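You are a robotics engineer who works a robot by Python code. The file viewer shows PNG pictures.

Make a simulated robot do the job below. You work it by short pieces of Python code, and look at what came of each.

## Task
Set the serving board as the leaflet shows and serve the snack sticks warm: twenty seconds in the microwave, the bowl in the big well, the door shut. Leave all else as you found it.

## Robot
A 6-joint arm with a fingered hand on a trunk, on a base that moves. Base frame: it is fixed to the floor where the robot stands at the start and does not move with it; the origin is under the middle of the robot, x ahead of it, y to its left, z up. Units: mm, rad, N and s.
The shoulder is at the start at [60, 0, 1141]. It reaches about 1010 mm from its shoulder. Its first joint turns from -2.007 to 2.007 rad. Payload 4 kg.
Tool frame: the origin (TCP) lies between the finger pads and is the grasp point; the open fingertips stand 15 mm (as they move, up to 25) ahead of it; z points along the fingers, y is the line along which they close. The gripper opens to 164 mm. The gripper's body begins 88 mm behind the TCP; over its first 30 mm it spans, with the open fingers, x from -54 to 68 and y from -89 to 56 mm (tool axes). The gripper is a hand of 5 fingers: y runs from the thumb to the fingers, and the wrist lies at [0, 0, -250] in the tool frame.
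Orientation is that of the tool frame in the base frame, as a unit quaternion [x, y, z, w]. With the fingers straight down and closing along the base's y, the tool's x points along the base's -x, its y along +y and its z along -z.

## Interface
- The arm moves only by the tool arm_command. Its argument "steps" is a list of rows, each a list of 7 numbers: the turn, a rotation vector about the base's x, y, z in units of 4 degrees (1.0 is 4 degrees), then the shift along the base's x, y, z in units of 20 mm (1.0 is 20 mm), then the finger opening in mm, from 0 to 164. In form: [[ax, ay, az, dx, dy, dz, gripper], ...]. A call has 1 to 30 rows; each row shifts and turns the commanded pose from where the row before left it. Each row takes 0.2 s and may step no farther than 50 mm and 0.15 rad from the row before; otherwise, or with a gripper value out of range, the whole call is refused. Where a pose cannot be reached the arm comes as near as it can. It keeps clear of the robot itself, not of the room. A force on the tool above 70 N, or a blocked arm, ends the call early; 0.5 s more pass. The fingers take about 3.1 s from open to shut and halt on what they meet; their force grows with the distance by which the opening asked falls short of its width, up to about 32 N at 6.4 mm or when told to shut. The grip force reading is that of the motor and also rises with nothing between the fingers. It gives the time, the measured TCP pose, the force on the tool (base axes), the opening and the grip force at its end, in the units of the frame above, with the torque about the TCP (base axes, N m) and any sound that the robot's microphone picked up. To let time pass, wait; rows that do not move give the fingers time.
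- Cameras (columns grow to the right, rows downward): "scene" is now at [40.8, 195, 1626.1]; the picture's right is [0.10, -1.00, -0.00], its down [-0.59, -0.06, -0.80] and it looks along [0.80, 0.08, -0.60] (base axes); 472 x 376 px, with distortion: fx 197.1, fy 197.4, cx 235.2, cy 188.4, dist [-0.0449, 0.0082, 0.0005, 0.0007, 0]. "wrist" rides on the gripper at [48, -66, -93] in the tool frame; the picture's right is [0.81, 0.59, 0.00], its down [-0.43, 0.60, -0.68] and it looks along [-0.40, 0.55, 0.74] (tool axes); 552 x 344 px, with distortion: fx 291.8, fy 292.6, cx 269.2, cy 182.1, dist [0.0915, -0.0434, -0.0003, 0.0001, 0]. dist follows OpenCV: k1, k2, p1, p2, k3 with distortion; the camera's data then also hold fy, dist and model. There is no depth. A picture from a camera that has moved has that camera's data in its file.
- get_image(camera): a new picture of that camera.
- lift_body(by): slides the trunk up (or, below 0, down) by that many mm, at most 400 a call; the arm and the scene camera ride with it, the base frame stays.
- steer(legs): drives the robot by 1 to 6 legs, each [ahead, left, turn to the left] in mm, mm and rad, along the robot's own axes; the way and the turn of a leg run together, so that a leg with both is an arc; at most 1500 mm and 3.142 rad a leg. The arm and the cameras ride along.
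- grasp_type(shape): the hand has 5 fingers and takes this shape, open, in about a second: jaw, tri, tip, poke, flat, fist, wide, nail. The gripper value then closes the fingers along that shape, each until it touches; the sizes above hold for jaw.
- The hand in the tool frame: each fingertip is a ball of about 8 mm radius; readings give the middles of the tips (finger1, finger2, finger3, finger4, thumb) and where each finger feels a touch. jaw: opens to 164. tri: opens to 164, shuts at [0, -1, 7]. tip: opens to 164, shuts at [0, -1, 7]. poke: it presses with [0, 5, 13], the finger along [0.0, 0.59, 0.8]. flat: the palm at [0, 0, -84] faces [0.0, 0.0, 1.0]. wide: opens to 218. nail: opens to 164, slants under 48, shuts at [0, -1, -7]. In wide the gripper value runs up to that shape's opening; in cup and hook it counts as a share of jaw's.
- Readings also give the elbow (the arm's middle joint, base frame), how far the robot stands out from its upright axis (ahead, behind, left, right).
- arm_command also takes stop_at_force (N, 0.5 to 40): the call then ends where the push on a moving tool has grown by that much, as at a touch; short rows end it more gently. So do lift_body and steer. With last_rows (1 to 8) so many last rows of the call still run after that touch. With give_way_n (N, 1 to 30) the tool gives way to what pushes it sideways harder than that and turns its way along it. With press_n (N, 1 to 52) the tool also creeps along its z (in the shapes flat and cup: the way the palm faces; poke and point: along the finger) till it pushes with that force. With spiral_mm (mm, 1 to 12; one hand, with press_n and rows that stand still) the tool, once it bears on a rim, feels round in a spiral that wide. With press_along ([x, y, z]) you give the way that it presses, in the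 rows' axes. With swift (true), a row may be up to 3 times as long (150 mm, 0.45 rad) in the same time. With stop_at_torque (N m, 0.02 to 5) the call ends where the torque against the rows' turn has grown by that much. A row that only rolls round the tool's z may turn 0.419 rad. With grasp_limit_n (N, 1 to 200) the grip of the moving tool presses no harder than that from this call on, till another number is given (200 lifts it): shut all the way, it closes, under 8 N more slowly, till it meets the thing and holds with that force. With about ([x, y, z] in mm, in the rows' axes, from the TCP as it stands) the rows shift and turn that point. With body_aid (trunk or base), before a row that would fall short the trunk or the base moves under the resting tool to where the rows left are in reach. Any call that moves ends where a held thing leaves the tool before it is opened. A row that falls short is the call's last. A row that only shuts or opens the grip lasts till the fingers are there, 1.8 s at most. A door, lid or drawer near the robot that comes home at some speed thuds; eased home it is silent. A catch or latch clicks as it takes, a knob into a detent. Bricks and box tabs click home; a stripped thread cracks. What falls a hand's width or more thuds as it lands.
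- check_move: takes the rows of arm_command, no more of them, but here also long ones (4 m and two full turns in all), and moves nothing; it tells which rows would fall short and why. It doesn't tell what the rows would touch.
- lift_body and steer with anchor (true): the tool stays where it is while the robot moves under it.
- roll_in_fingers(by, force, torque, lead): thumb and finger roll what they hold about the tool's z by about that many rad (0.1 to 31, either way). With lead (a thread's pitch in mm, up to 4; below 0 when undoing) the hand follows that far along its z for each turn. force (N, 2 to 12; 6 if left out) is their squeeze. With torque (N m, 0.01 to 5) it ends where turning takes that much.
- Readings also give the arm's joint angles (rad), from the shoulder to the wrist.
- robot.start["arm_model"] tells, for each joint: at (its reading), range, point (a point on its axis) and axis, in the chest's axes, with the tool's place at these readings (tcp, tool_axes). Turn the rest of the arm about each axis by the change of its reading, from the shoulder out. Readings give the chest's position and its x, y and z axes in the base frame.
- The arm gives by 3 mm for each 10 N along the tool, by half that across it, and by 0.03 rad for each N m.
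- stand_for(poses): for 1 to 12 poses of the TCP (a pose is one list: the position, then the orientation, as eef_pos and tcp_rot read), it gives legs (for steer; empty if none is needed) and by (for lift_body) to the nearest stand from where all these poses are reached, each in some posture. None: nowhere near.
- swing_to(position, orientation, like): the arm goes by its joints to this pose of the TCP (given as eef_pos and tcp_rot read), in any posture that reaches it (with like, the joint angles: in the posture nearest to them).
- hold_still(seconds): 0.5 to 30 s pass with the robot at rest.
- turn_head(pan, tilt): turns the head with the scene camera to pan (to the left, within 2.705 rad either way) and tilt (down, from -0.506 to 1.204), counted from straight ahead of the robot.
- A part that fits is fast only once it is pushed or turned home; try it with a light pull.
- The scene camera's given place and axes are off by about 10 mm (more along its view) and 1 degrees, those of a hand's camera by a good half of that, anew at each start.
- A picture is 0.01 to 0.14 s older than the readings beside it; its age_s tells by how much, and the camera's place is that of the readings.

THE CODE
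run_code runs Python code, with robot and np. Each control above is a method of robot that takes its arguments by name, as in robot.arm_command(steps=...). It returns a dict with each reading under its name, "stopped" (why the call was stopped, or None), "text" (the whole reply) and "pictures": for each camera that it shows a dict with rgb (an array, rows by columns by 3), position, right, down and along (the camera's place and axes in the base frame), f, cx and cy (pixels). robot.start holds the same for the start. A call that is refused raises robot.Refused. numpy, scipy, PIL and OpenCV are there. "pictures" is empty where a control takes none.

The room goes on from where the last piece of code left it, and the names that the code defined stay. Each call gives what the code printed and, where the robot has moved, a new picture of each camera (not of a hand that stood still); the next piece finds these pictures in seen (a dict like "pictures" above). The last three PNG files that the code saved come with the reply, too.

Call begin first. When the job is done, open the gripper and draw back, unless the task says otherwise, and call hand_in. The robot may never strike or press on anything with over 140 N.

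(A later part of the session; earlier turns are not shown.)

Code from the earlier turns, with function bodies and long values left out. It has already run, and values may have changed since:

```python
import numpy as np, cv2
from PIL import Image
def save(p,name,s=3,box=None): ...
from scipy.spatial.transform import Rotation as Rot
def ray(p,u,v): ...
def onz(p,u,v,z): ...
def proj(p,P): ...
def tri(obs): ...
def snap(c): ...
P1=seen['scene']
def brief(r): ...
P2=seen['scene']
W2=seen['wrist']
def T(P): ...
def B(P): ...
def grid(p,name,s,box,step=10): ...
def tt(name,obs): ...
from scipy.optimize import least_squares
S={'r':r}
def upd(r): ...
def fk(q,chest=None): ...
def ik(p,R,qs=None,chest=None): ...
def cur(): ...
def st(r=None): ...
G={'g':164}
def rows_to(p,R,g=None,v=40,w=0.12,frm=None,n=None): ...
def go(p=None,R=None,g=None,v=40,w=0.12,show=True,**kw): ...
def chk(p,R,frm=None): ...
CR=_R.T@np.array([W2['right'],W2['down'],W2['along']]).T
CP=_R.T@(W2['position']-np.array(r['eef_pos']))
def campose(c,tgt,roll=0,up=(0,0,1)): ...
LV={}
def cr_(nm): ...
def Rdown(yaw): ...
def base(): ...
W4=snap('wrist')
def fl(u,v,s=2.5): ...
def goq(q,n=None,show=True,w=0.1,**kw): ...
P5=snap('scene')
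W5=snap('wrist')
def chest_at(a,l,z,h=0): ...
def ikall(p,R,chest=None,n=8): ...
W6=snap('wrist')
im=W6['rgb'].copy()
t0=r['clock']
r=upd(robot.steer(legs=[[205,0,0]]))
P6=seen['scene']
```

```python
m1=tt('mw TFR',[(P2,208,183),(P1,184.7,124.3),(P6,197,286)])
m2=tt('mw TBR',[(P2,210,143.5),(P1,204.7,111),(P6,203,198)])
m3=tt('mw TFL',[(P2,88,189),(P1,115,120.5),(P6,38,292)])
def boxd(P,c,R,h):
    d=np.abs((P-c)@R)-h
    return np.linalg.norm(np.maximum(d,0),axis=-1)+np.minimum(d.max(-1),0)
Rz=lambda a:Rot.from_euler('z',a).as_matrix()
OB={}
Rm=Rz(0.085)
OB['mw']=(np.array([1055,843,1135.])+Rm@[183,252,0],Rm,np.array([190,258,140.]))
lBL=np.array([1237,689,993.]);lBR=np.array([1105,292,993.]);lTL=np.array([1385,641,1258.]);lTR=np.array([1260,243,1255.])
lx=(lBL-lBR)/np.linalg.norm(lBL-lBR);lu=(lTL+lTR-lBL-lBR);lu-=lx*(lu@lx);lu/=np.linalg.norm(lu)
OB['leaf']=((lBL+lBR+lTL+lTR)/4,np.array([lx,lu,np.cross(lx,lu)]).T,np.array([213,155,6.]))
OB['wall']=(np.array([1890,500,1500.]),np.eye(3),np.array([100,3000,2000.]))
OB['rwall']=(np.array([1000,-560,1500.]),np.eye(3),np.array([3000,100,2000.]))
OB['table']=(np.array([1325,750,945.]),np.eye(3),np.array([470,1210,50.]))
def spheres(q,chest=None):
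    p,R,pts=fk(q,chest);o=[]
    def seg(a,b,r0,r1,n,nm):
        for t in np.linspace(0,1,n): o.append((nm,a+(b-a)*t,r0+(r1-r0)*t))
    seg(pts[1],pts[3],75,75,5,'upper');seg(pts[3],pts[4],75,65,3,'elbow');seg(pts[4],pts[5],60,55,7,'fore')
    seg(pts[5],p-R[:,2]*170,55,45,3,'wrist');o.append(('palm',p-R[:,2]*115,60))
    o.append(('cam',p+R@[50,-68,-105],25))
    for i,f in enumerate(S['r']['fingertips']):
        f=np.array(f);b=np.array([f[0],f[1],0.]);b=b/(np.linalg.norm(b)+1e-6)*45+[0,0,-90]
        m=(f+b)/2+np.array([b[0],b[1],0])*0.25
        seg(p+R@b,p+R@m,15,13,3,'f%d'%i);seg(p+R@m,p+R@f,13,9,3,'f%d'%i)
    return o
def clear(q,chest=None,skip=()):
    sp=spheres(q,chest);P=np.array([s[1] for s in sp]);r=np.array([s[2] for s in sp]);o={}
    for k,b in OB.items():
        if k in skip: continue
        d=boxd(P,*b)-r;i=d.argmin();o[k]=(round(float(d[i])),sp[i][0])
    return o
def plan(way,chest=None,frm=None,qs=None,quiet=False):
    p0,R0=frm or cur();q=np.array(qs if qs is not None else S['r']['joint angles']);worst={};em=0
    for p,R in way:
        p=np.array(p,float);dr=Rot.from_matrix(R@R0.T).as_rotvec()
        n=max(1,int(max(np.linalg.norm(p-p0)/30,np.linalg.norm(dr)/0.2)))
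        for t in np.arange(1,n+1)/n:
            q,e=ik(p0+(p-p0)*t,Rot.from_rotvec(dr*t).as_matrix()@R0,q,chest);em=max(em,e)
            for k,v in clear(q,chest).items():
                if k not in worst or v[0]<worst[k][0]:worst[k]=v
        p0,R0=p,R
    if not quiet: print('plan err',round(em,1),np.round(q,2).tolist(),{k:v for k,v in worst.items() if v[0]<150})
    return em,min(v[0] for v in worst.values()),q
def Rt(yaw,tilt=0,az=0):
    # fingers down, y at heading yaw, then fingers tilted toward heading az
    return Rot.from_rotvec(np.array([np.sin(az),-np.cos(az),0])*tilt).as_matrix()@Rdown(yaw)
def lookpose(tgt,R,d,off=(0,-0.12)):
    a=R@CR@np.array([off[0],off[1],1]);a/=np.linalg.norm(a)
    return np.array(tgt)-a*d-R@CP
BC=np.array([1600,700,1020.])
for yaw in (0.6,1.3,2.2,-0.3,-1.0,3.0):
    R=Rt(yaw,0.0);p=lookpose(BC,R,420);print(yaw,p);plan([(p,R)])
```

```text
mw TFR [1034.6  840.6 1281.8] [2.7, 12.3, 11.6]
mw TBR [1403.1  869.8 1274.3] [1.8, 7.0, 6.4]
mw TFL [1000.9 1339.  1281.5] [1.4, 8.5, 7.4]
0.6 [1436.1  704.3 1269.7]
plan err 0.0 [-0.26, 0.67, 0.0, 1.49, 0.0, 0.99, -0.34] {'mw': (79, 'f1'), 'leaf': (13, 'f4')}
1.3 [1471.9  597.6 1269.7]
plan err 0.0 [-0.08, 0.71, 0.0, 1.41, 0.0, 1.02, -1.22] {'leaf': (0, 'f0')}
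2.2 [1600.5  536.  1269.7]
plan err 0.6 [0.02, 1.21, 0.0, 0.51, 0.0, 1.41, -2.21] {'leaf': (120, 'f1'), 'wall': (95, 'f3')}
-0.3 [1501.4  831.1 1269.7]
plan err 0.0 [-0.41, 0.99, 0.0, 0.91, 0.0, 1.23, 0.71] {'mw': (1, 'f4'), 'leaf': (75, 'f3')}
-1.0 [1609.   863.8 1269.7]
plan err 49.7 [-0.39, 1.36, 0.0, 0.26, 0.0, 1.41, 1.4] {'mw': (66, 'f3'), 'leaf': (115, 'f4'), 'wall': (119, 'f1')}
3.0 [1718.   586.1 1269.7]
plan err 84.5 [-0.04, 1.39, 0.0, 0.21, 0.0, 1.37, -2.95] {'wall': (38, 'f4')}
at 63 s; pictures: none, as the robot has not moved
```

```python
OB['mw']=(np.array([1040,841,1137.])+Rm@[185,252,0],Rm,np.array([192,258,143.]))
def safe(p,R,m=25,**kw):
    e,c,q=plan([(p,R)],quiet=True)
    if e>2 or c<m: print('NOT MOVED',np.array(p));plan([(p,R)]);return None
    return go(p,R,**kw)
BV=[]
for yaw,tilt,d in ((0.5,0.0,510),(1.3,0.0,510),(2.0,0.15,480),(0.6,-0.15,470),(-0.3,0.05,510)):
    R=Rt(yaw,tilt);p=lookpose(BC,R,d)
    if safe(p,R): BV.append(snap('wrist'))
def mosaic(ps,name,tgt=None,hw=(90,70),s=4,cols=3,flip=False):
    ims=[]
    for p in ps:
        u,v=(276,150) if tgt is None else proj(p,B(tgt))[0]
        u=int(round(u));v=int(round(v))
        im=np.array(Image.fromarray(p['rgb']).crop((u-hw[0],v-hw[1],u+hw[0],v+hw[1])).resize((2*hw[0]*s,2*hw[1]*s),Image.BICUBIC))
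        step=10 if s>=4 else 20
        for uu in range(((u-hw[0])//step+1)*step,u+hw[0],step):
            x=int((uu-u+hw[0]+0.5)*s); cv2.line(im,(x,0),(x,6),(255,255,0),1); cv2.putText(im,str(uu),(x-11,17),0,0.35,(255,255,0),1)
        for vv in range(((v-hw[1])//step+1)*step,v+hw[1],step):
            y=int((vv-v+hw[1]+0.5)*s); cv2.line(im,(0,y),(6,y),(255,255,0),1); cv2.putText(im,str(vv),(8,y+4),0,0.35,(255,255,0),1)
        ims.append(im)
    while len(ims)%cols: ims.append(ims[0]*0)
    Image.fromarray(np.vstack([np.hstack(ims[i:i+cols]) for i in range(0,len(ims),cols)])).save(name)
mosaic(BV,'a.png',BC,(110,90),3)
```

```text
t=64.7 stop=None p=[1384.7  725.1 1340.9] z=[-0.003, -0.001, -1.0] y=[0.878, 0.478, -0.003] F=[0.2 0.8 0.2] M=[-0.0, -0.05, 0.01] gap=164.3 gf=0.0 q=[-0.321, 0.457, 0.0, 1.628, 0.002, 1.058, -0.175]
   >> joints allow a turn about the tool's z of: [3.142, -2.793]
t=66.6 stop=None p=[1432.9  568.4 1343. ] z=[-0.004, -0.0, -1.0] y=[0.266, 0.964, -0.001] F=[0.1 0.3 0. ] M=[0.04, 0.02, -0.02] gap=164.3 gf=0.0 q=[-0.037, 0.504, 0.0, 1.55, 0.002, 1.087, -1.26]
   >> joints allow a turn about the tool's z of: [4.189, -1.745]
t=68.3 stop=None p=[1514.9  505.3 1310. ] z=[0.148, 0.005, -0.989] y=[-0.415, 0.908, -0.057] F=[-0.7  0.7  0.7] M=[-0.02, -0.02, 0.01] gap=164.3 gf=0.0 q=[0.07, 0.672, 0.0, 1.374, 0.017, 0.949, -2.077]
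   >> joints allow a turn about the tool's z of: [5.061, -0.873]
t=71.1 stop=None p=[1454.9  705.5 1338.3] z=[-0.152, -0.005, -0.988] y=[0.821, 0.557, -0.129] F=[-0.3  0.  -0.1] M=[0.02, 0.09, -0.01] gap=164.3 gf=0.1 q=[-0.241, 0.74, 0.0, 1.189, 0.033, 1.36, -0.356]
   >> joints allow a turn about the tool's z of: [3.316, -2.618]
t=73.2 stop=None p=[1453.4  873.3 1333.1] z=[0.048, -0.006, -0.999] y=[0.956, -0.289, 0.048] F=[ 0.1 -0.2  0.2] M=[-0.02, 0.01, -0.04] gap=164.3 gf=0.1 q=[-0.503, 0.791, 0.0, 1.108, -0.03, 1.201, 0.812]
   >> joints allow a turn about the tool's z of: [2.094, -3.84]
at 73 s; pictures: scene, wrist, a.png
```

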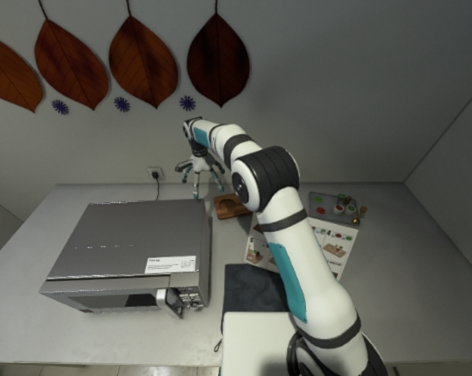

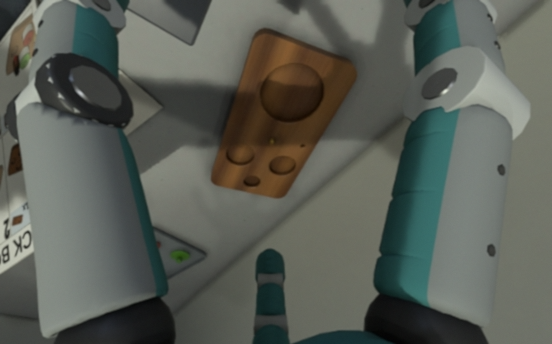

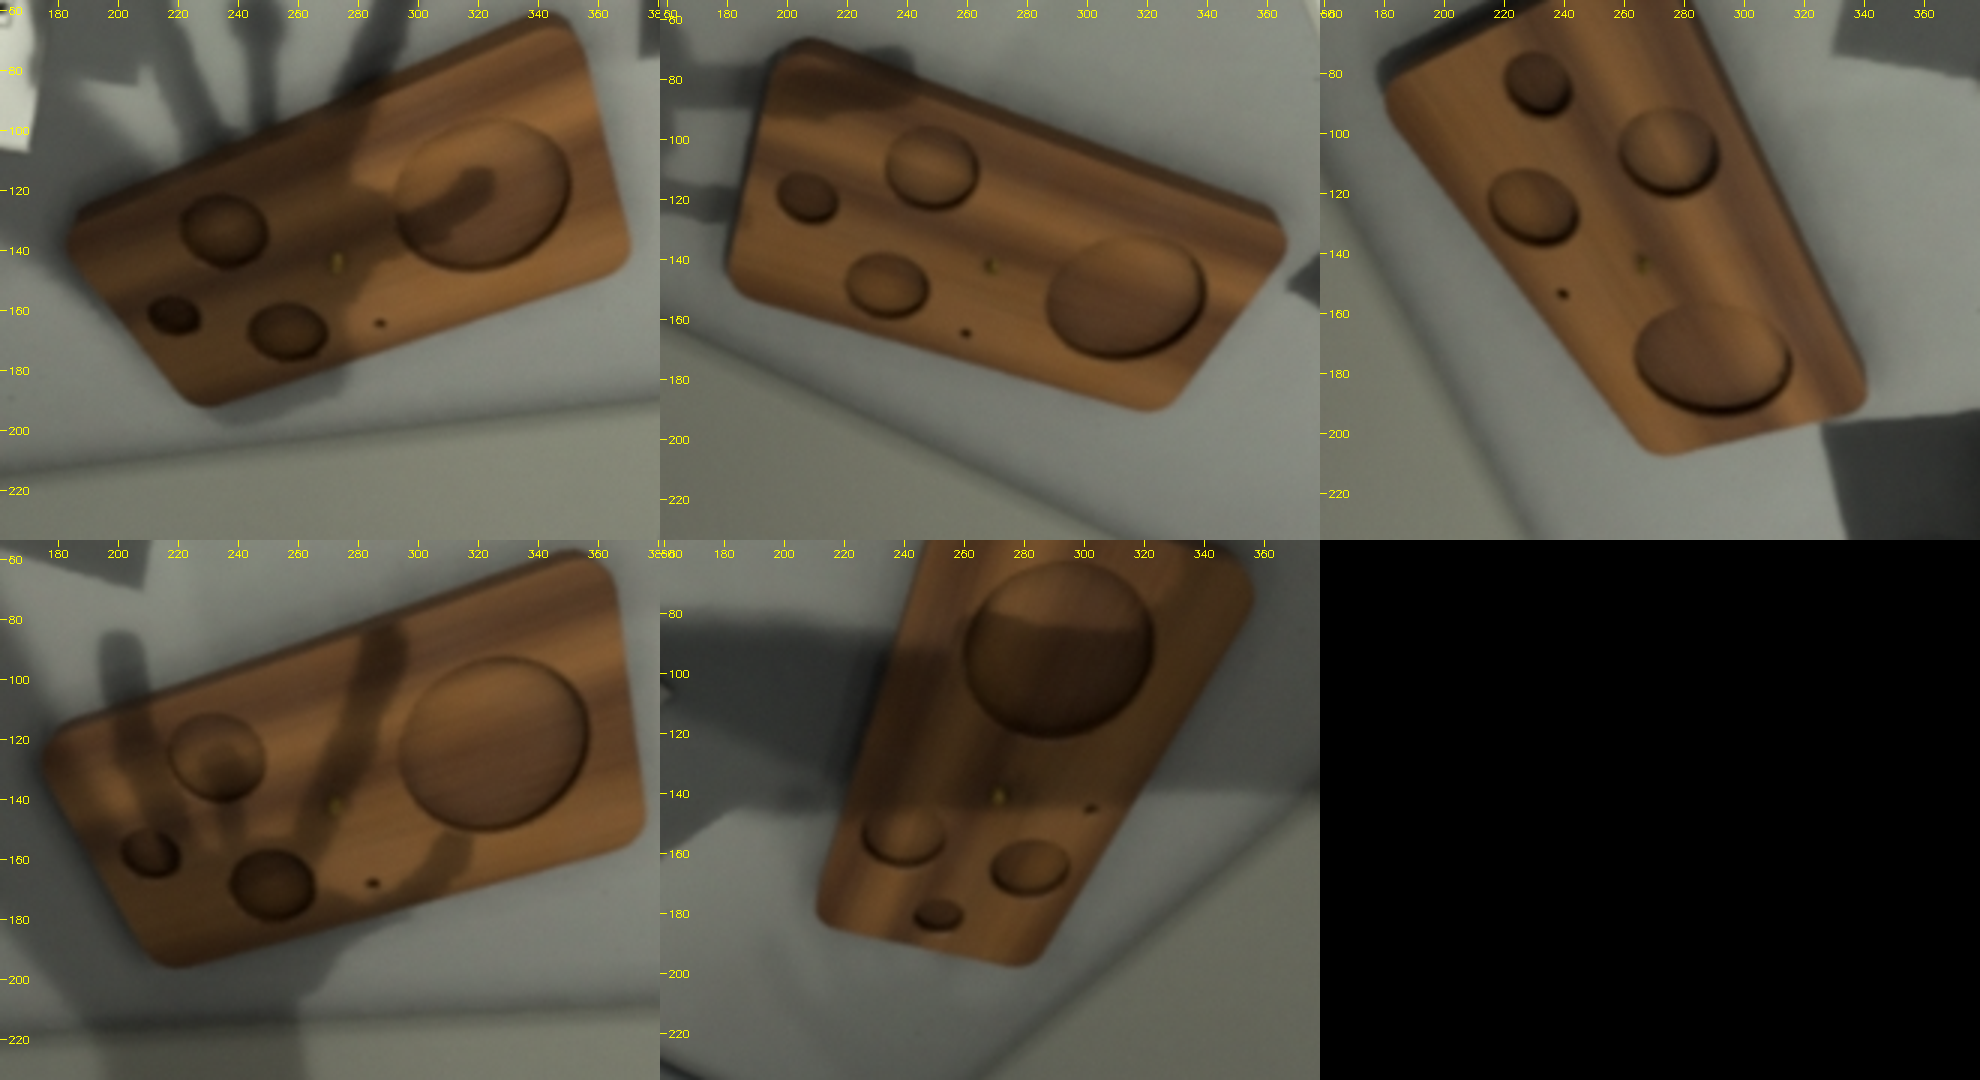

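```python
def mos2uv(ps,tgt,hw,s,cols,x,y):
    i=int(x//(2*hw[0]*s))+cols*int(y//(2*hw[1]*s));p=ps[i]
    u,v=(276,150) if tgt is None else proj(p,B(tgt))[0]
    u=int(round(u));v=int(round(v))
    return p,(x%(2*hw[0]*s)+.5)/s-.5+u-hw[0],(y%(2*hw[1]*s)+.5)/s-.5+v-hw[1]
FE={}
for nm,l in {'hole':[(380,323),(966,333),(1563,294),(373,884),(1091,809)],
 'small':[(174,315),(807,197),(1538,84),(151,853),(938,915)],
 'wg':[(288,332),(887,285),(1533,208),(273,885),(1030,868)],
 'wr':[(224,231),(932,169),(1669,152),(217,758),(903,836)],
 'big':[(483,195),(1126,297),(1713,358),(494,744),(1059,650)]}.items():
    FE[nm]=[mos2uv(BV,BC,(110,90),3,3,*xy) for xy in l];tt(nm,FE[nm])
TC=np.array([1590,130,1020.])
safe([1450,500,1400],Rt(0.5))
for yaw,tilt,d in ((0.6,0.0,510),(-0.3,0.05,450),(1.3,0.0,450),(2.0,0.15,450)):
    R=Rt(yaw,tilt);p=lookpose(TC,R,d);print(p);plan([(p,R)])
```

```text
hole [1658.3  724.2 1001.8] [0.8, 1.0, 3.4, 1.8, 1.3]
small [1635.2  596.8 1001.1] [0.1, 0.1, 3.7, 2.0, 2.2]
wg [1659.1  665.1 1000.2] [0.5, 0.7, 3.9, 2.0, 1.4]
wr [1578.4  640.7 1001.2] [0.2, 0.6, 3.1, 1.7, 1.3]
big [1578.7  789.1  994.1] [1.6, 0.9, 3.1, 1.8, 1.0]
t=75.7 stop=None p=[1451.3  502.7 1401.3] z=[-0.001, 0.007, -1.0] y=[0.876, 0.483, 0.002] F=[-0.1  0.5  0.4] M=[-0.01, -0.01, 0.01] gap=164.3 gf=0.0 q=[0.082, 0.506, 0.0, 1.396, 0.01, 1.239, -0.585]
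   >> joints allow a turn about the tool's z of: [3.491, -2.443]
[1373.6  135.6 1342.8]
plan err 0.0 [0.67, 0.74, 0.0, 1.17, 0.0, 1.23, -1.27] {'leaf': (92, 'f0')}
[1467.4  275.  1288.3]
plan err 0.0 [0.42, 0.79, 0.0, 1.23, 0.02, 1.08, -0.13] {'leaf': (82, 'f4')}
[1448.2   16.7 1294.1]
plan err 32.9 [0.73, 1.25, 0.0, 0.4, 0.0, 1.41, -2.02] {'leaf': (110, 'f0')}
[1514.   -48.  1285.7]
plan err 78.7 [0.76, 1.38, 0.0, 0.21, 0.11, 1.28, -2.77] {'leaf': (118, 'f0')}
at 76 s; pictures: scene, wrist
```

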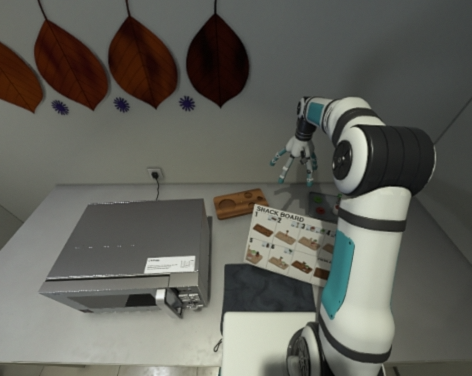

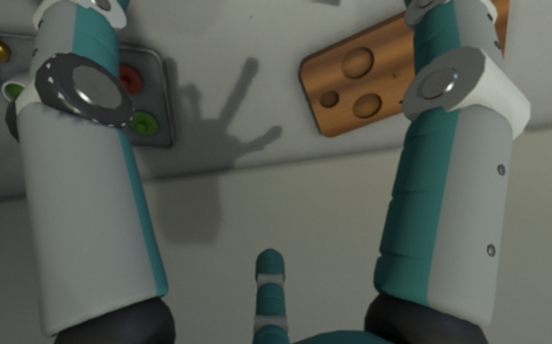

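```python
TV=[]
for yaw,tilt,d in ((-0.5,0.1,430),(0.1,0.1,400),(0.6,0.0,470),(1.2,0.2,420),(0.3,0.3,400)):
    R=Rt(yaw,tilt,-0.5);p=lookpose(TC,R,d)
    if safe(p,R,show=False): TV.append(snap('wrist'))
st()
mosaic(TV,'a.png',TC,(110,90),3)
```

```text
NOT MOVED [1391.   208.6 1198.7]
plan err 0.0 [0.57, 0.69, 0.0, 1.7, 0.04, 0.46, -0.89] {'leaf': (4, 'cam')}
t=83.9 stop=None p=[1409.3   65.1 1249.8] z=[0.176, -0.098, -0.98] y=[0.364, 0.931, -0.028] F=[1.  0.3 0.9] M=[0.0, 0.02, 0.0] gap=164.3 gf=0.0 q=[0.728, 0.918, 0.0, 1.112, 0.056, 0.911, -1.955]
   >> joints allow a turn about the tool's z of: [4.887, -1.047]
at 84 s; pictures: scene, wrist, a.png
```

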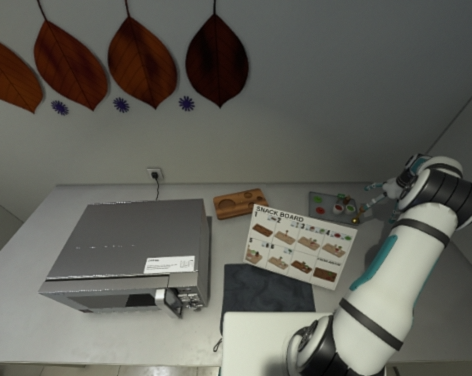

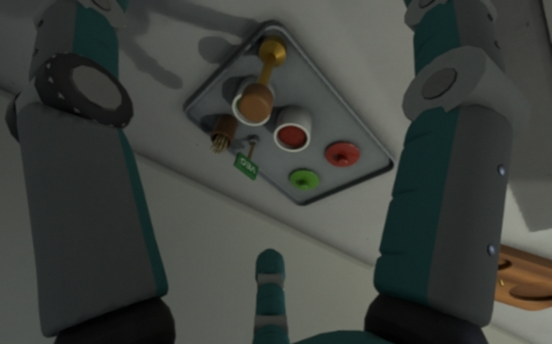

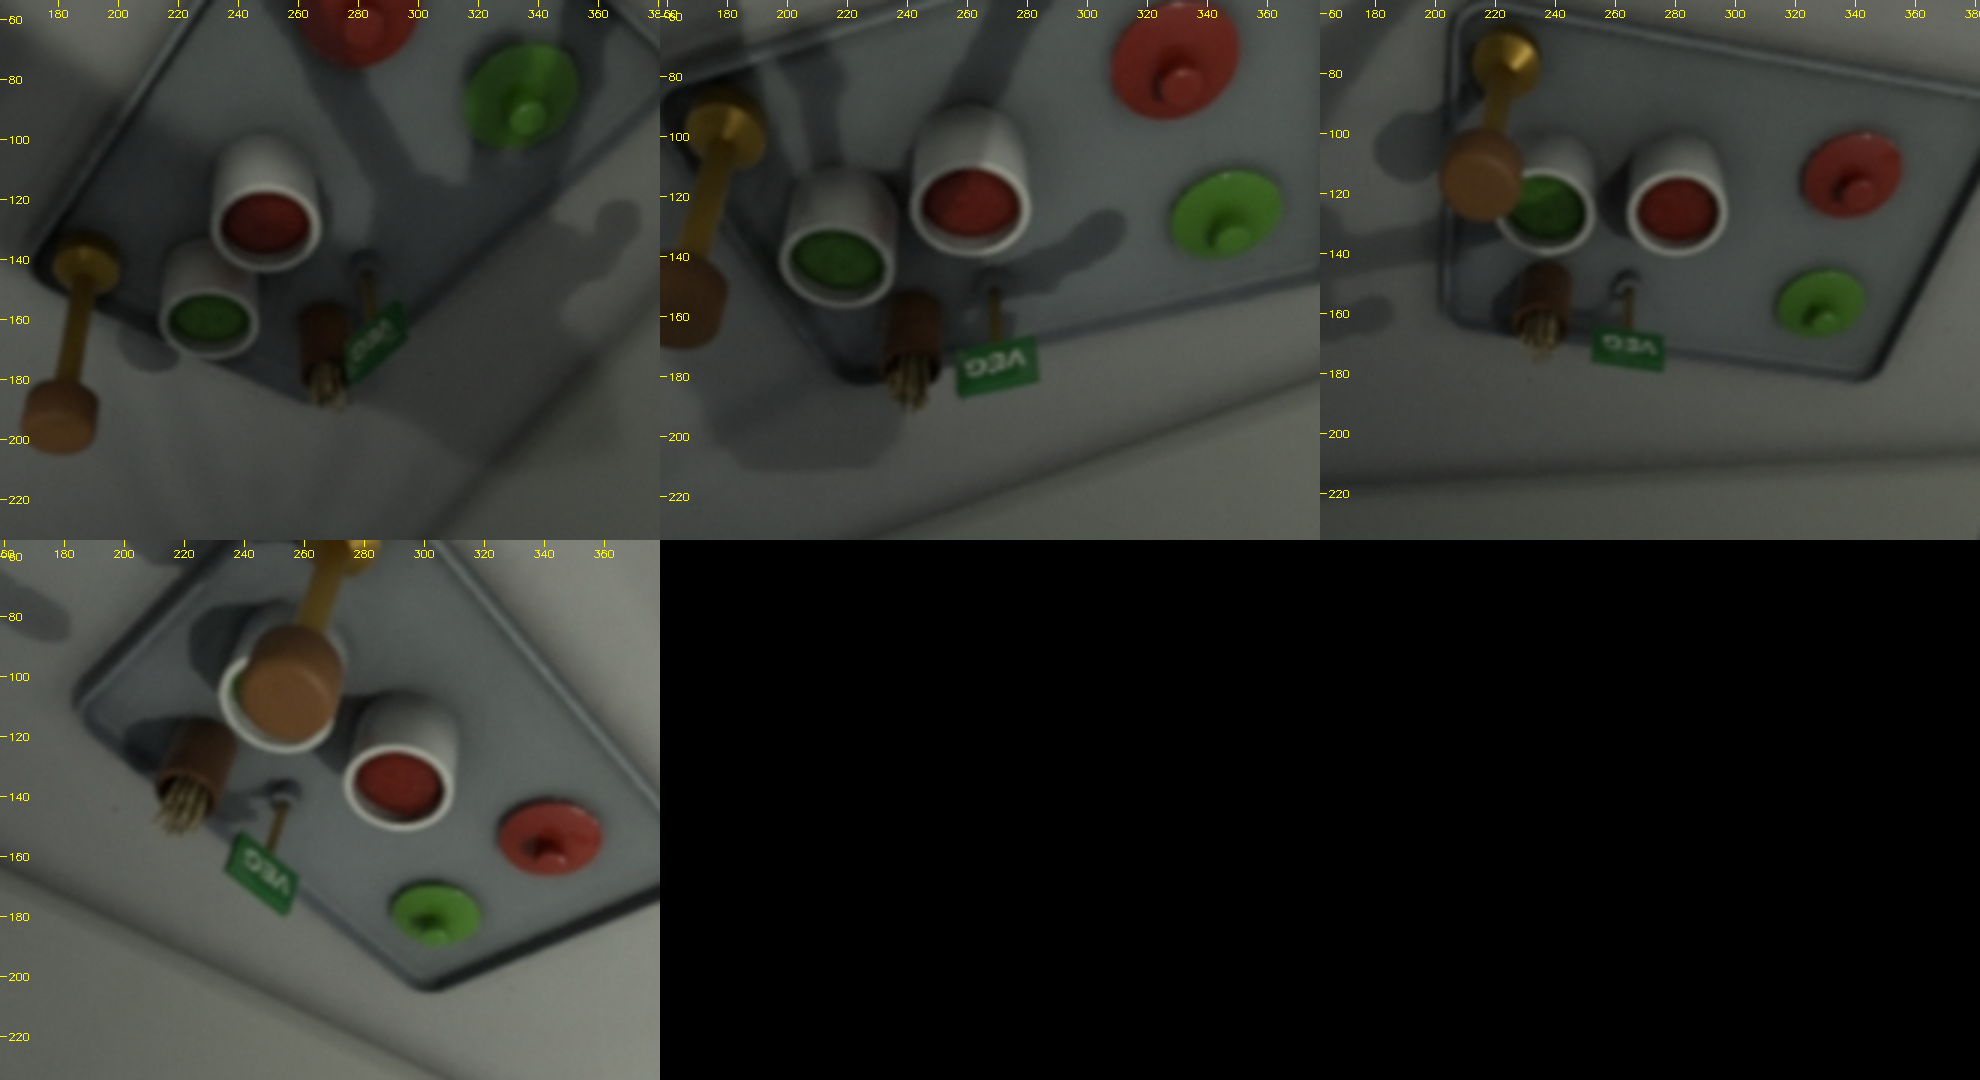

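```python
for nm,l in {'rcup':[(267,229),(970,210),(1677,213),(399,787)],
 'gcup':[(209,323),(838,263),(1546,213)],
 'gknob':[(527,118),(1233,240),(1826,322),(434,938)],
 'rknob':[(1182,86),(1857,194),(553,860)],
 'flag':[(376,344),(997,367),(1628,349),(263,873)],
 'ptop':[(60,428),(1481,188),(289,700)],
 }.items():
    FE[nm]=[mos2uv(TV,TC,(110,90),3,3,*xy) for xy in l];tt(nm,FE[nm])
CAL={'x':np.zeros(6)}
def corr(p,x=None):
    if x is None:x=CAL['x']
    Rc=np.array([p['right'],p['down'],p['along']]).T
    R2=Rc@Rot.from_rotvec(x[3:]).as_matrix();o=dict(p)
    o['position']=p['position']+Rc@x[:3];o['right'],o['down'],o['along']=R2.T
    return o
def bundle(FE,extra=None):
    names=list(FE);X0=np.concatenate([tri(FE[n])[0] for n in names])
    def f(z):
        res=[z[:3]/6*0.5,z[3:6]/0.01*0.5]
        for i,n in enumerate(names):
            for p,u,v in FE[n]: res.append(proj(corr(p,z[:6]),z[6+3*i:9+3*i])[0]-[u,v])
        if extra:
            for p,X,u,v in extra: res.append((proj(corr(p,z[:6]),X)[0]-[u,v])*0.4)
        return np.concatenate(res)
    s=least_squares(f,np.r_[np.zeros(6),X0],x_scale=np.r_[1,1,1,.003,.003,.003,np.ones(len(X0))])
    cov=np.linalg.inv(s.jac.T@s.jac)*np.mean(s.fun**2)
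    print('cal',np.round(s.x[:3],2).tolist(),np.round(s.x[3:6],4).tolist(),'rms',np.sqrt(np.mean(s.fun[6:]**2)),np.round(np.sqrt(np.diag(cov))[:6],4).tolist())
    for i,n in enumerate(names): print(n,T(s.x[6+3*i:9+3*i]))
    return s.x[:6]
x=bundle(FE)
r=S['r'];Rq=Rot.from_quat(r['tcp_rot']).as_matrix()
tip=np.array(r['eef_pos'])+Rq@np.array(r['fingertips'][2])
print(proj(TV[-1],tip),proj(corr(TV[-1],x),tip))
grid(TV[-1],'a.png',10,(240,230,300,300))
```

```text
rcup [1550.8  143.8 1027.4] [1.6, 1.2, 0.5, 0.6]
gcup [1546.7   79.3 1027.5] [1.9, 0.6, 1.4]
gknob [1638.9  228.8 1007.6] [1.6, 1.1, 0.6, 1.1]
rknob [1555.2  235.8 1007.7] [1.2, 0.6, 1.4]
flag [1619.   116.6 1049. ] [1.4, 0.6, 0.4, 0.6]
ptop [1487.7   68.5 1105.4] [1.9, 1.6, 1.0]
cal [0.98, -5.92, 0.98] [-0.0169, 0.0012, 0.0024] rms 0.46346838977276245 [1.4468, 1.9071, 4.914, 0.0031, 0.0037, 0.0066]
hole [1657.4  725.2 1007.5]
small [1634.6  598.9 1006.1]
wg [1658.3  666.6 1005.6]
wr [1578.4  642.6 1005.5]
big [1578.3  789.5 1000.1]
rcup [1551.5  145.1 1028.8]
gcup [1547.5   81.2 1029.7]
gknob [1638.2  229.6 1011.4]
rknob [1555.3  236.6 1010.6]
flag [1619.1  118.  1050.9]
ptop [1488.1   69.6 1104.6]
[[268.4 272.5]] [[266.8 276.8]]
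at 84 s; pictures: a.png
```

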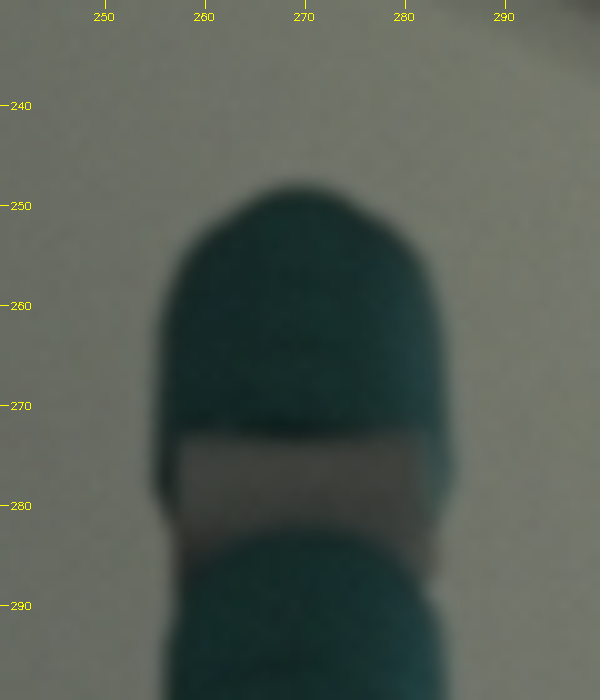

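```python
safe([1400,100,1330],Rt(0.5))
def grip(g,n=1,show=False,**kw):
    G['g']=g;r=upd(robot.arm_command(steps=[[0,0,0,0,0,0,g]]*n,**kw))
    if show: st()
    return r
def shape(s):
    r=upd(robot.grasp_type(shape=s));G['g']=218 if s=='wide' else 164;return r
def wsnap():
    p=dict(snap('wrist'));p['r']=S['r'];return p
def tips(p):
    r=p['r'];return np.array(r['eef_pos'])+np.array(r['fingertips'])@Rot.from_quat(r['tcp_rot']).as_matrix().T
FV=[]
for s,gs in (('jaw',(90,40,0)),('tri',(60,)),('tip',(60,20))):
    if s!='jaw':shape(s)
    for g in gs:
        grip(g,2);grip(g,2);FV.append(wsnap());print(s,g,S['r']['finger_gap'],S['r']['fingertips'])
ims=[]
for p in FV:
    im=cv2.resize(p['rgb'],None,fx=1.2,fy=1.2,interpolation=cv2.INTER_CUBIC)
    for u,v in proj(p,tips(p)): 
        if abs(u)<2000 and abs(v)<2000: cv2.circle(im,(int(u*1.2),int(v*1.2)),2,(255,0,0),-1)
    ims.append(im)
Image.fromarray(np.vstack([np.hstack(ims[:3]),np.hstack(ims[3:])])).save('a.png')
```

```text
t=85.9 stop=None p=[1400.8  101.2 1330.5] z=[-0.001, 0.003, -1.0] y=[0.878, 0.478, 0.0] F=[-1.3 -0.1 -1.1] M=[-0.01, -0.02, -0.01] gap=164.3 gf=0.0 q=[0.684, 0.902, 0.0, 0.92, 0.003, 1.316, -1.178]
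   >> joints allow a turn about the tool's z of: [4.189, -1.745]
jaw 90 89.7 [[49.7, -15.6, 6.6], [31.0, 42.7, 7.0], [-31.2, 42.5, 7.8], [-50.3, -15.9, 7.4], [-0.1, -52.8, 6.6]]
jaw 40 40.6 [[25.2, -7.9, 6.3], [15.8, 23.7, 5.8], [-16.0, 22.7, 5.8], [-25.7, -8.2, 6.1], [-0.9, -29.2, 7.1]]
jaw 0 0.0 [[6.2, -1.8, 10.6], [5.1, 8.6, 7.9], [-3.7, 5.8, 7.0], [-7.8, -2.1, 10.8], [0.0, -6.1, 7.1]]
tri 60 61.0 [[112.8, -37.2, -11.1], [22.1, 31.3, 6.1], [-21.4, 30.5, 5.9], [-112.8, -36.8, -10.7], [0.3, -38.6, 6.7]]
tip 60 61.1 [[112.8, -37.2, -11.1], [21.9, 31.1, 5.4], [-21.7, 29.8, 5.9], [-112.8, -35.8, -11.2], [-0.1, -37.9, 6.2]]
tip 20 19.8 [[112.8, -37.2, -11.1], [11.1, 15.1, 7.0], [-10.5, 14.5, 7.7], [-112.7, -36.5, -10.3], [0.3, -17.6, 6.1]]
at 105 s; pictures: scene, wrist, a.png
```

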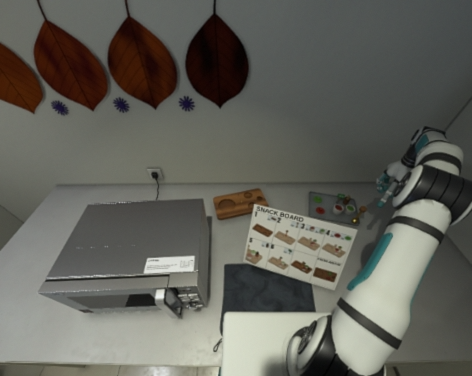

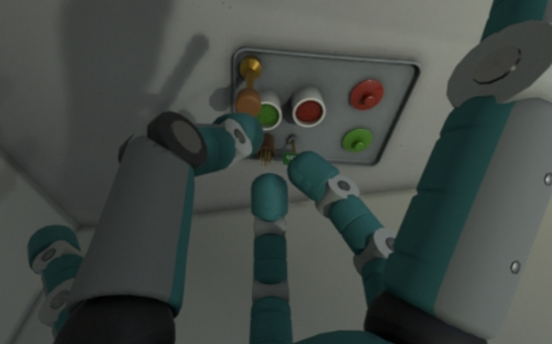

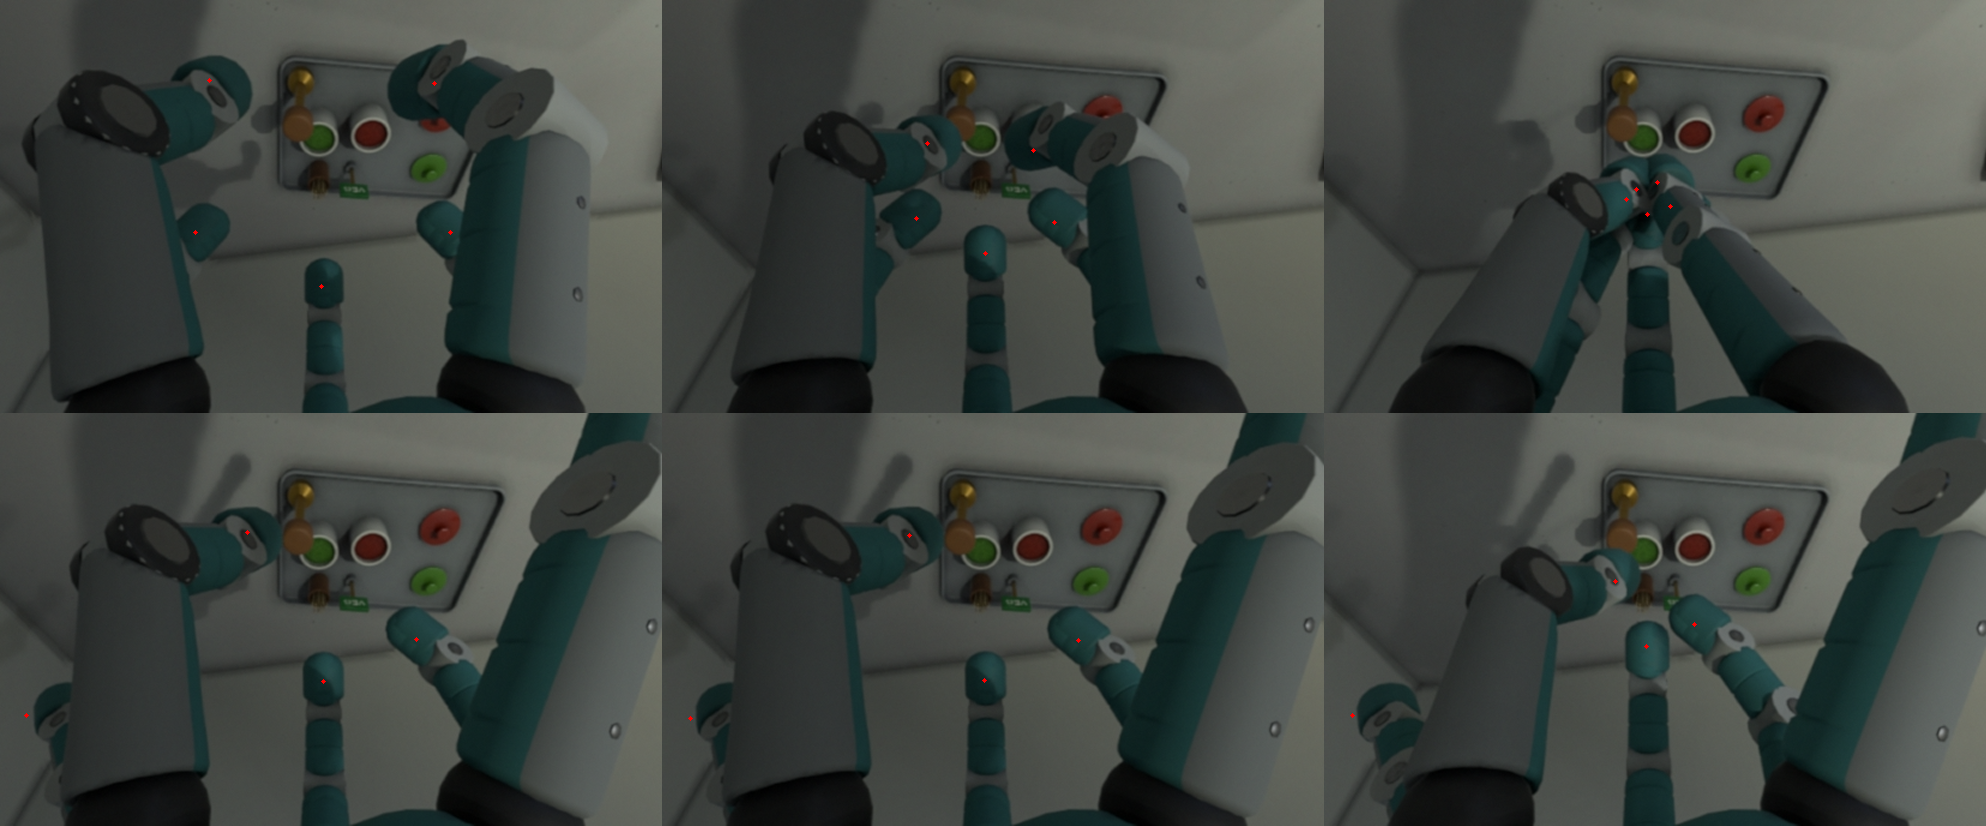

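```python
CAL['x']=x
shape('jaw')
UV=[]
R=Rt(1.15,0.0)
for p in ([1100,0,1300],[800,-60,1200],[730,-60,1080]):
    safe(p,Rt(1.15),show=False)
st();UV.append(wsnap())
save(UV[-1],'a.png',2.5)
```

```text
t=112.5 stop=None p=[ 726.5  -66.9 1079. ] z=[-0.0, -0.002, -1.0] y=[0.407, 0.914, -0.002] F=[ 0.3  0.1 -0.9] M=[0.0, 0.0, -0.03] gap=163.8 gf=0.1 q=[1.775, 1.026, 0.0, 1.388, -0.002, 0.723, -2.922]
   >> joints allow a turn about the tool's z of: [5.934, 0.0]
at 113 s; pictures: scene, wrist, a.png
```

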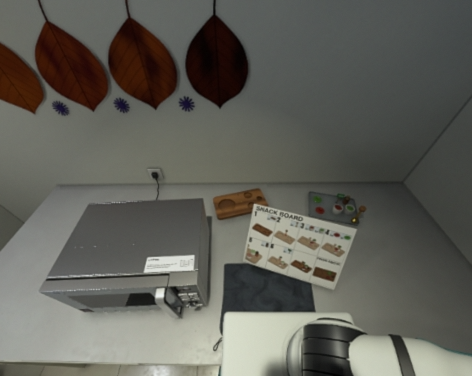

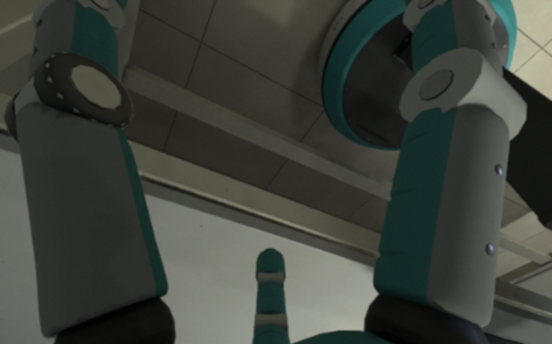

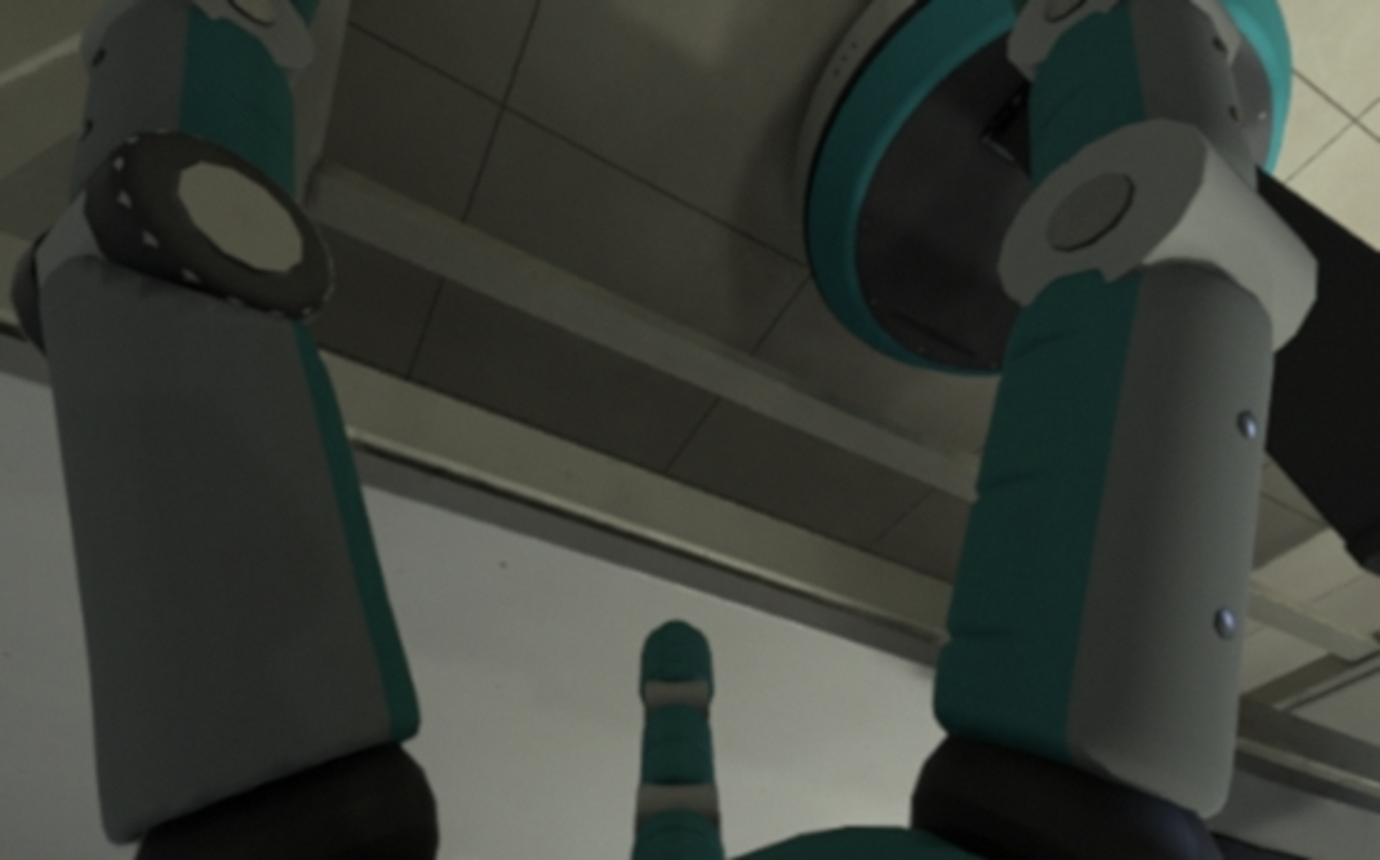

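```python
U=corr(UV[-1])
for z in (200,240,280,320):
    print(z,'bar',[T(onz(U,u/2.5,v/2.5,z))[:2] for u,v in[(330,160),(466,222),(752,352),(975,455)]],'back top',T(onz(U,718/2.5,398/2.5,z))[:2])
    c=np.array([789,544])
    print('   base r outer',[round(np.linalg.norm(T(onz(U,u/2.5,v/2.5,z))[:2]-c)) for u,v in[(806,200),(850,335),(880,45),(1290,80),(960,374)]],'top',[round(np.linalg.norm(T(onz(U,u/2.5,v/2.5,z))[:2]-c)) for u,v in[(857,230),(900,340),(930,80),(1270,100)]])
print([T(onz(U,u/2.5,v/2.5,985)) for u,v in[(365,487),(930,680)]],[T(onz(corr(W5),u/2.5,v/2.5,985)) for u,v in[(310,75),(600,345),(940,660)]])
tt('bar end',[(U,330/2.5,160/2.5),(corr(W5),490/2.5,162/2.5),(P1,1010/3,777/3)])
```

```text
200 bar [array([1216.7, -298.4]), array([1207.9, -121.5]), array([1187.7,  345.7]), array([1175.6,  820.5])] back top [1294.8  349.3]
   base r outer [317, 307, 317, 275, 293] top [244, 265, 240, 255]
240 bar [array([1193.5, -290.6]), array([1185.1, -121. ]), array([1165.7,  326.9]), array([1154. ,  782.1])] back top [1268.3  330.3]
   base r outer [326, 298, 331, 257, 266] top [252, 251, 257, 236]
280 bar [array([1170.2, -282.8]), array([1162.2, -120.5]), array([1143.6,  308.2]), array([1132.5,  743.7])] back top [1241.8  311.4]
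   base r outer [335, 291, 345, 242, 241] top [262, 240, 275, 221]
320 bar [array([1147. , -274.9]), array([1139.3, -119.9]), array([1121.6,  289.4]), array([1111. ,  705.3])] back top [1215.4  292.5]
   base r outer [345, 287, 360, 230, 219] top [273, 233, 292, 209]
[array([ 873. , -108.9,  985. ]), array([870.5, 157.7, 985. ])] [array([ 874. , -281.2,  985. ]), array([868.3, -66.3, 985. ]), array([859.4, 294.3, 985. ])]
bar end [1161.9 -290.3  282.3] [10.4, 12.8, 23.1]
at 113 s; pictures: none, as the robot has not moved
```

```python
OB['table']=(np.array([1330,750,938.]),np.eye(3),np.array([465,1210,50.]))
safe([760,-60,1300],Rt(1.0),show=False)
safe([1150,100,1400],Rt(0.6),show=False)
safe([1380,480,1400],Rt(0.5))
def drive(a,l,h=0.0,**kw):
    (a0,l0),h0=base();d=Rz(-h0)[:2,:2]@np.array([a-a0,l-l0])
    t0=S['r']['clock']
    r=upd(robot.steer(legs=[[float(d[0]),float(d[1]),float(h-h0)]],**kw));print('base',base(),r['stopped'],round(r['clock']-t0,1));return r
drive(790,150);drive(815,150);st()
W=wsnap()
def mark(p,pts,name,s=2.5,col=(255,0,0),box=None):
    im=Image.fromarray(p['rgb']);box=box or (0,0,im.width,im.height);im=im.crop(box)
    im=np.array(im.resize((int(im.width*s),int(im.height*s)),Image.BICUBIC))
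    for u,v in proj(p,[B(x) for x in pts]):
        if abs(u)<3000 and abs(v)<3000: cv2.circle(im,(int((u-box[0]+.5)*s),int((v-box[1]+.5)*s)),2,col,-1)
    if name: Image.fromarray(im).save(name)
    return im
PTS={'rcup':[1551.5,145.1,1028.8],'gcup':[1547.5,81.2,1029.7],'gknob':[1638.2,229.6,1011.4],'rknob':[1555.3,236.6,1010.6],'flag':[1619.1,118,1050.9],'ptop':[1488.1,69.6,1104.6]}
mark(corr(W),PTS.values(),'a.png');
```

```text
t=121.1 stop=None p=[1384.9  481.2 1407.5] z=[0.002, -0.001, -1.0] y=[0.877, 0.481, 0.001] F=[ 0.3 -0.4  0. ] M=[0.02, -0.0, -0.01] gap=163.8 gf=0.2 q=[0.122, 0.319, 0.0, 1.651, 0.0, 1.166, -0.62]
   >> joints allow a turn about the tool's z of: [3.491, -2.269]
base (array([794.9, 132.2]), 0.008) None 2.7
base (array([819.8, 150.1]), -0.003) None 1.5
t=125.3 stop=None p=[1409.    87.2 1406.3] z=[0.002, -0.001, -1.0] y=[0.878, 0.478, 0.001] F=[0.4 0.2 0.8] M=[0.01, -0.01, 0.0] gap=163.8 gf=0.1 q=[0.122, 0.319, 0.0, 1.651, 0.0, 1.166, -0.62]
at 125 s; pictures: scene, wrist, a.png
```

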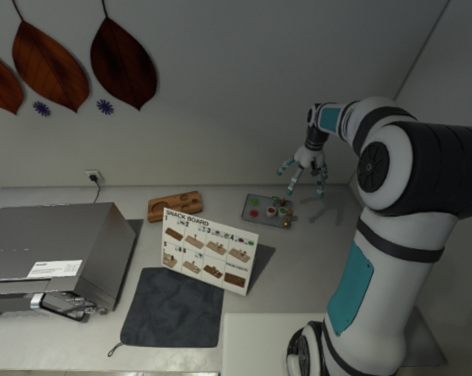

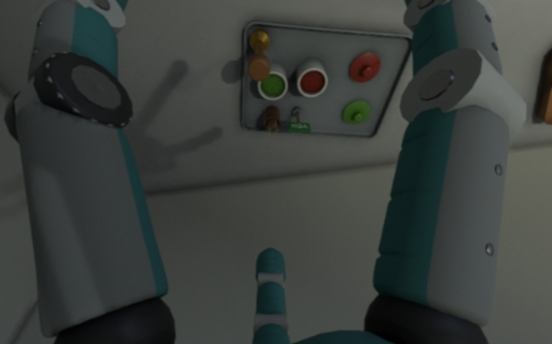

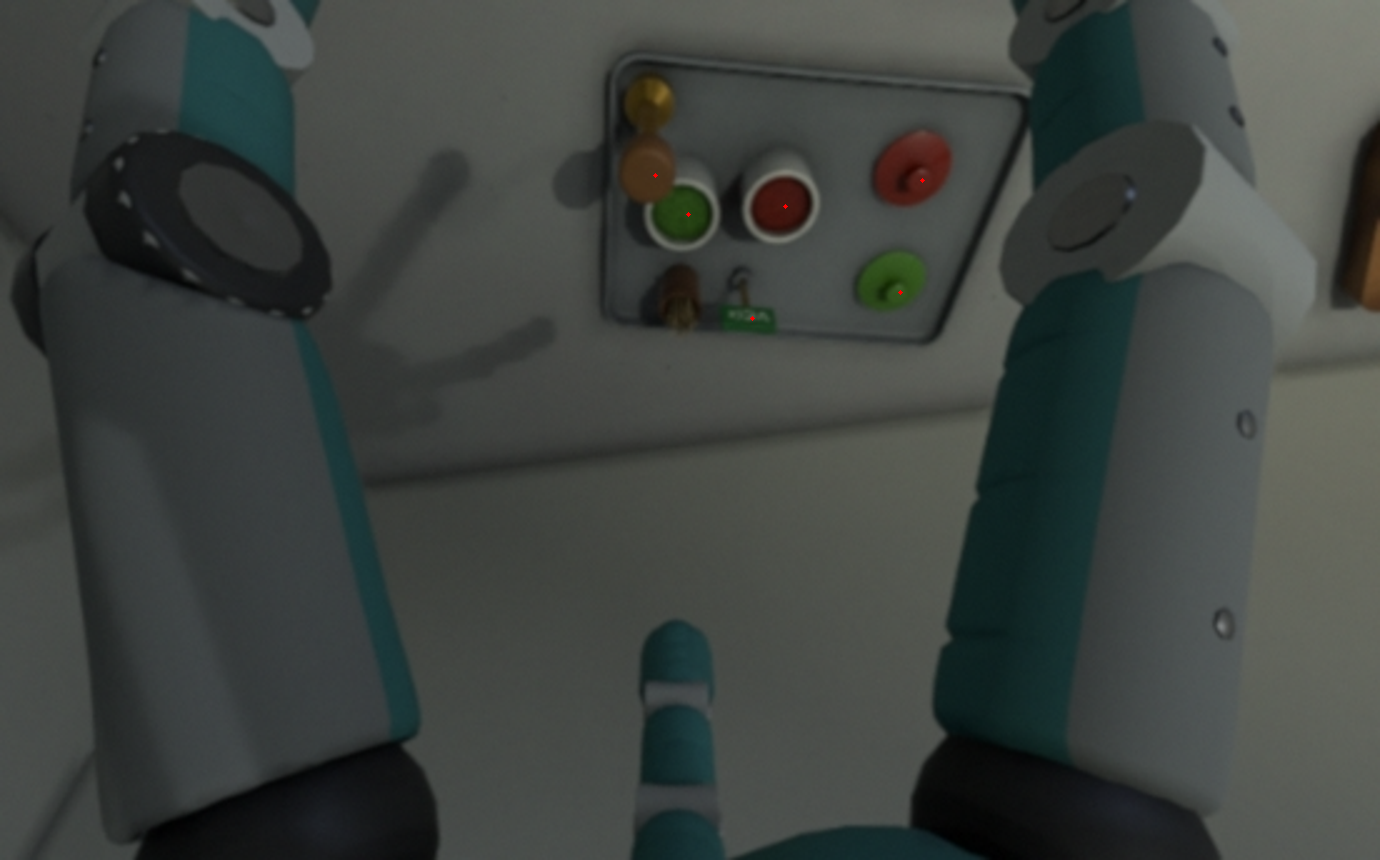

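```python
PV=[]
for yaw,z in ((0.5,1175),(1.7,1175),(2.6,1175),(0.5,1230),(-0.7,1175),(-1.9,1175)):
    if safe([1488,69,z],Rt(yaw),show=False): robot.hold_still(seconds=0.5) ;upd(robot.hold_still(seconds=0.5));st(); PV.append(wsnap())
mosaic(PV,'a.png',[1488,69,1060],(80,75),4)
```

```text
t=128.2 stop=None p=[1487.9   68.  1175.2] z=[0.002, -0.001, -1.0] y=[0.878, 0.478, 0.001] F=[-0.9 -0.5  0.1] M=[0.01, -0.01, -0.01] gap=163.8 gf=0.1 q=[0.138, 0.833, 0.0, 1.463, 0.0, 0.843, -0.637]
   >> mean force: [0.29, 0.37, -0.18]
t=131.8 stop=None p=[1488.3   68.3 1176.1] z=[0.0, -0.002, -1.0] y=[-0.13, 0.992, -0.002] F=[ 0.2  0.1 -0.1] M=[-0.01, 0.03, 0.02] gap=163.8 gf=0.0 q=[0.136, 0.834, 0.0, 1.459, 0.002, 0.845, -1.838]
   >> mean force: [-0.24, -0.12, 0.13]
t=134.9 stop=None p=[1485.4   71.2 1176.6] z=[-0.005, 0.004, -1.0] y=[-0.855, 0.518, 0.006] F=[ 0.1 -0.4 -0.3] M=[0.01, 0.01, 0.0] gap=163.8 gf=0.0 q=[0.136, 0.834, 0.0, 1.459, 0.003, 0.852, -2.737]
   >> mean force: [0.32, 0.19, 0.48]
t=139.8 stop=None p=[1490.7   67.8 1228.5] z=[-0.003, -0.003, -1.0] y=[0.873, 0.487, -0.004] F=[0.4 0.2 0.5] M=[-0.02, 0.03, 0.01] gap=163.8 gf=0.0 q=[0.138, 0.756, 0.0, 1.445, -0.002, 0.942, -0.644]
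   >> mean force: [0.19, -0.01, 0.05]
t=143.4 stop=None p=[1486.2   70.1 1173.9] z=[-0.003, 0.001, -1.0] y=[0.766, -0.643, -0.002] F=[-0.1 -0.   0.2] M=[0.02, -0.04, -0.01] gap=163.8 gf=0.0 q=[0.138, 0.838, 0.0, 1.457, 0.003, 0.846, 0.56]
   >> mean force: [-0.32, 0.14, -0.29]
t=147.1 stop=None p=[1488.8   67.7 1177.7] z=[0.006, -0.006, -1.0] y=[-0.328, -0.945, 0.004] F=[ 0.1 -0.5  0.5] M=[-0.01, 0.05, -0.01] gap=163.8 gf=0.1 q=[0.136, 0.829, 0.0, 1.464, -0.005, 0.838, 1.773]
   >> mean force: [0.09, 0.16, 0.1]
at 147 s; pictures: scene, wrist, a.png
```

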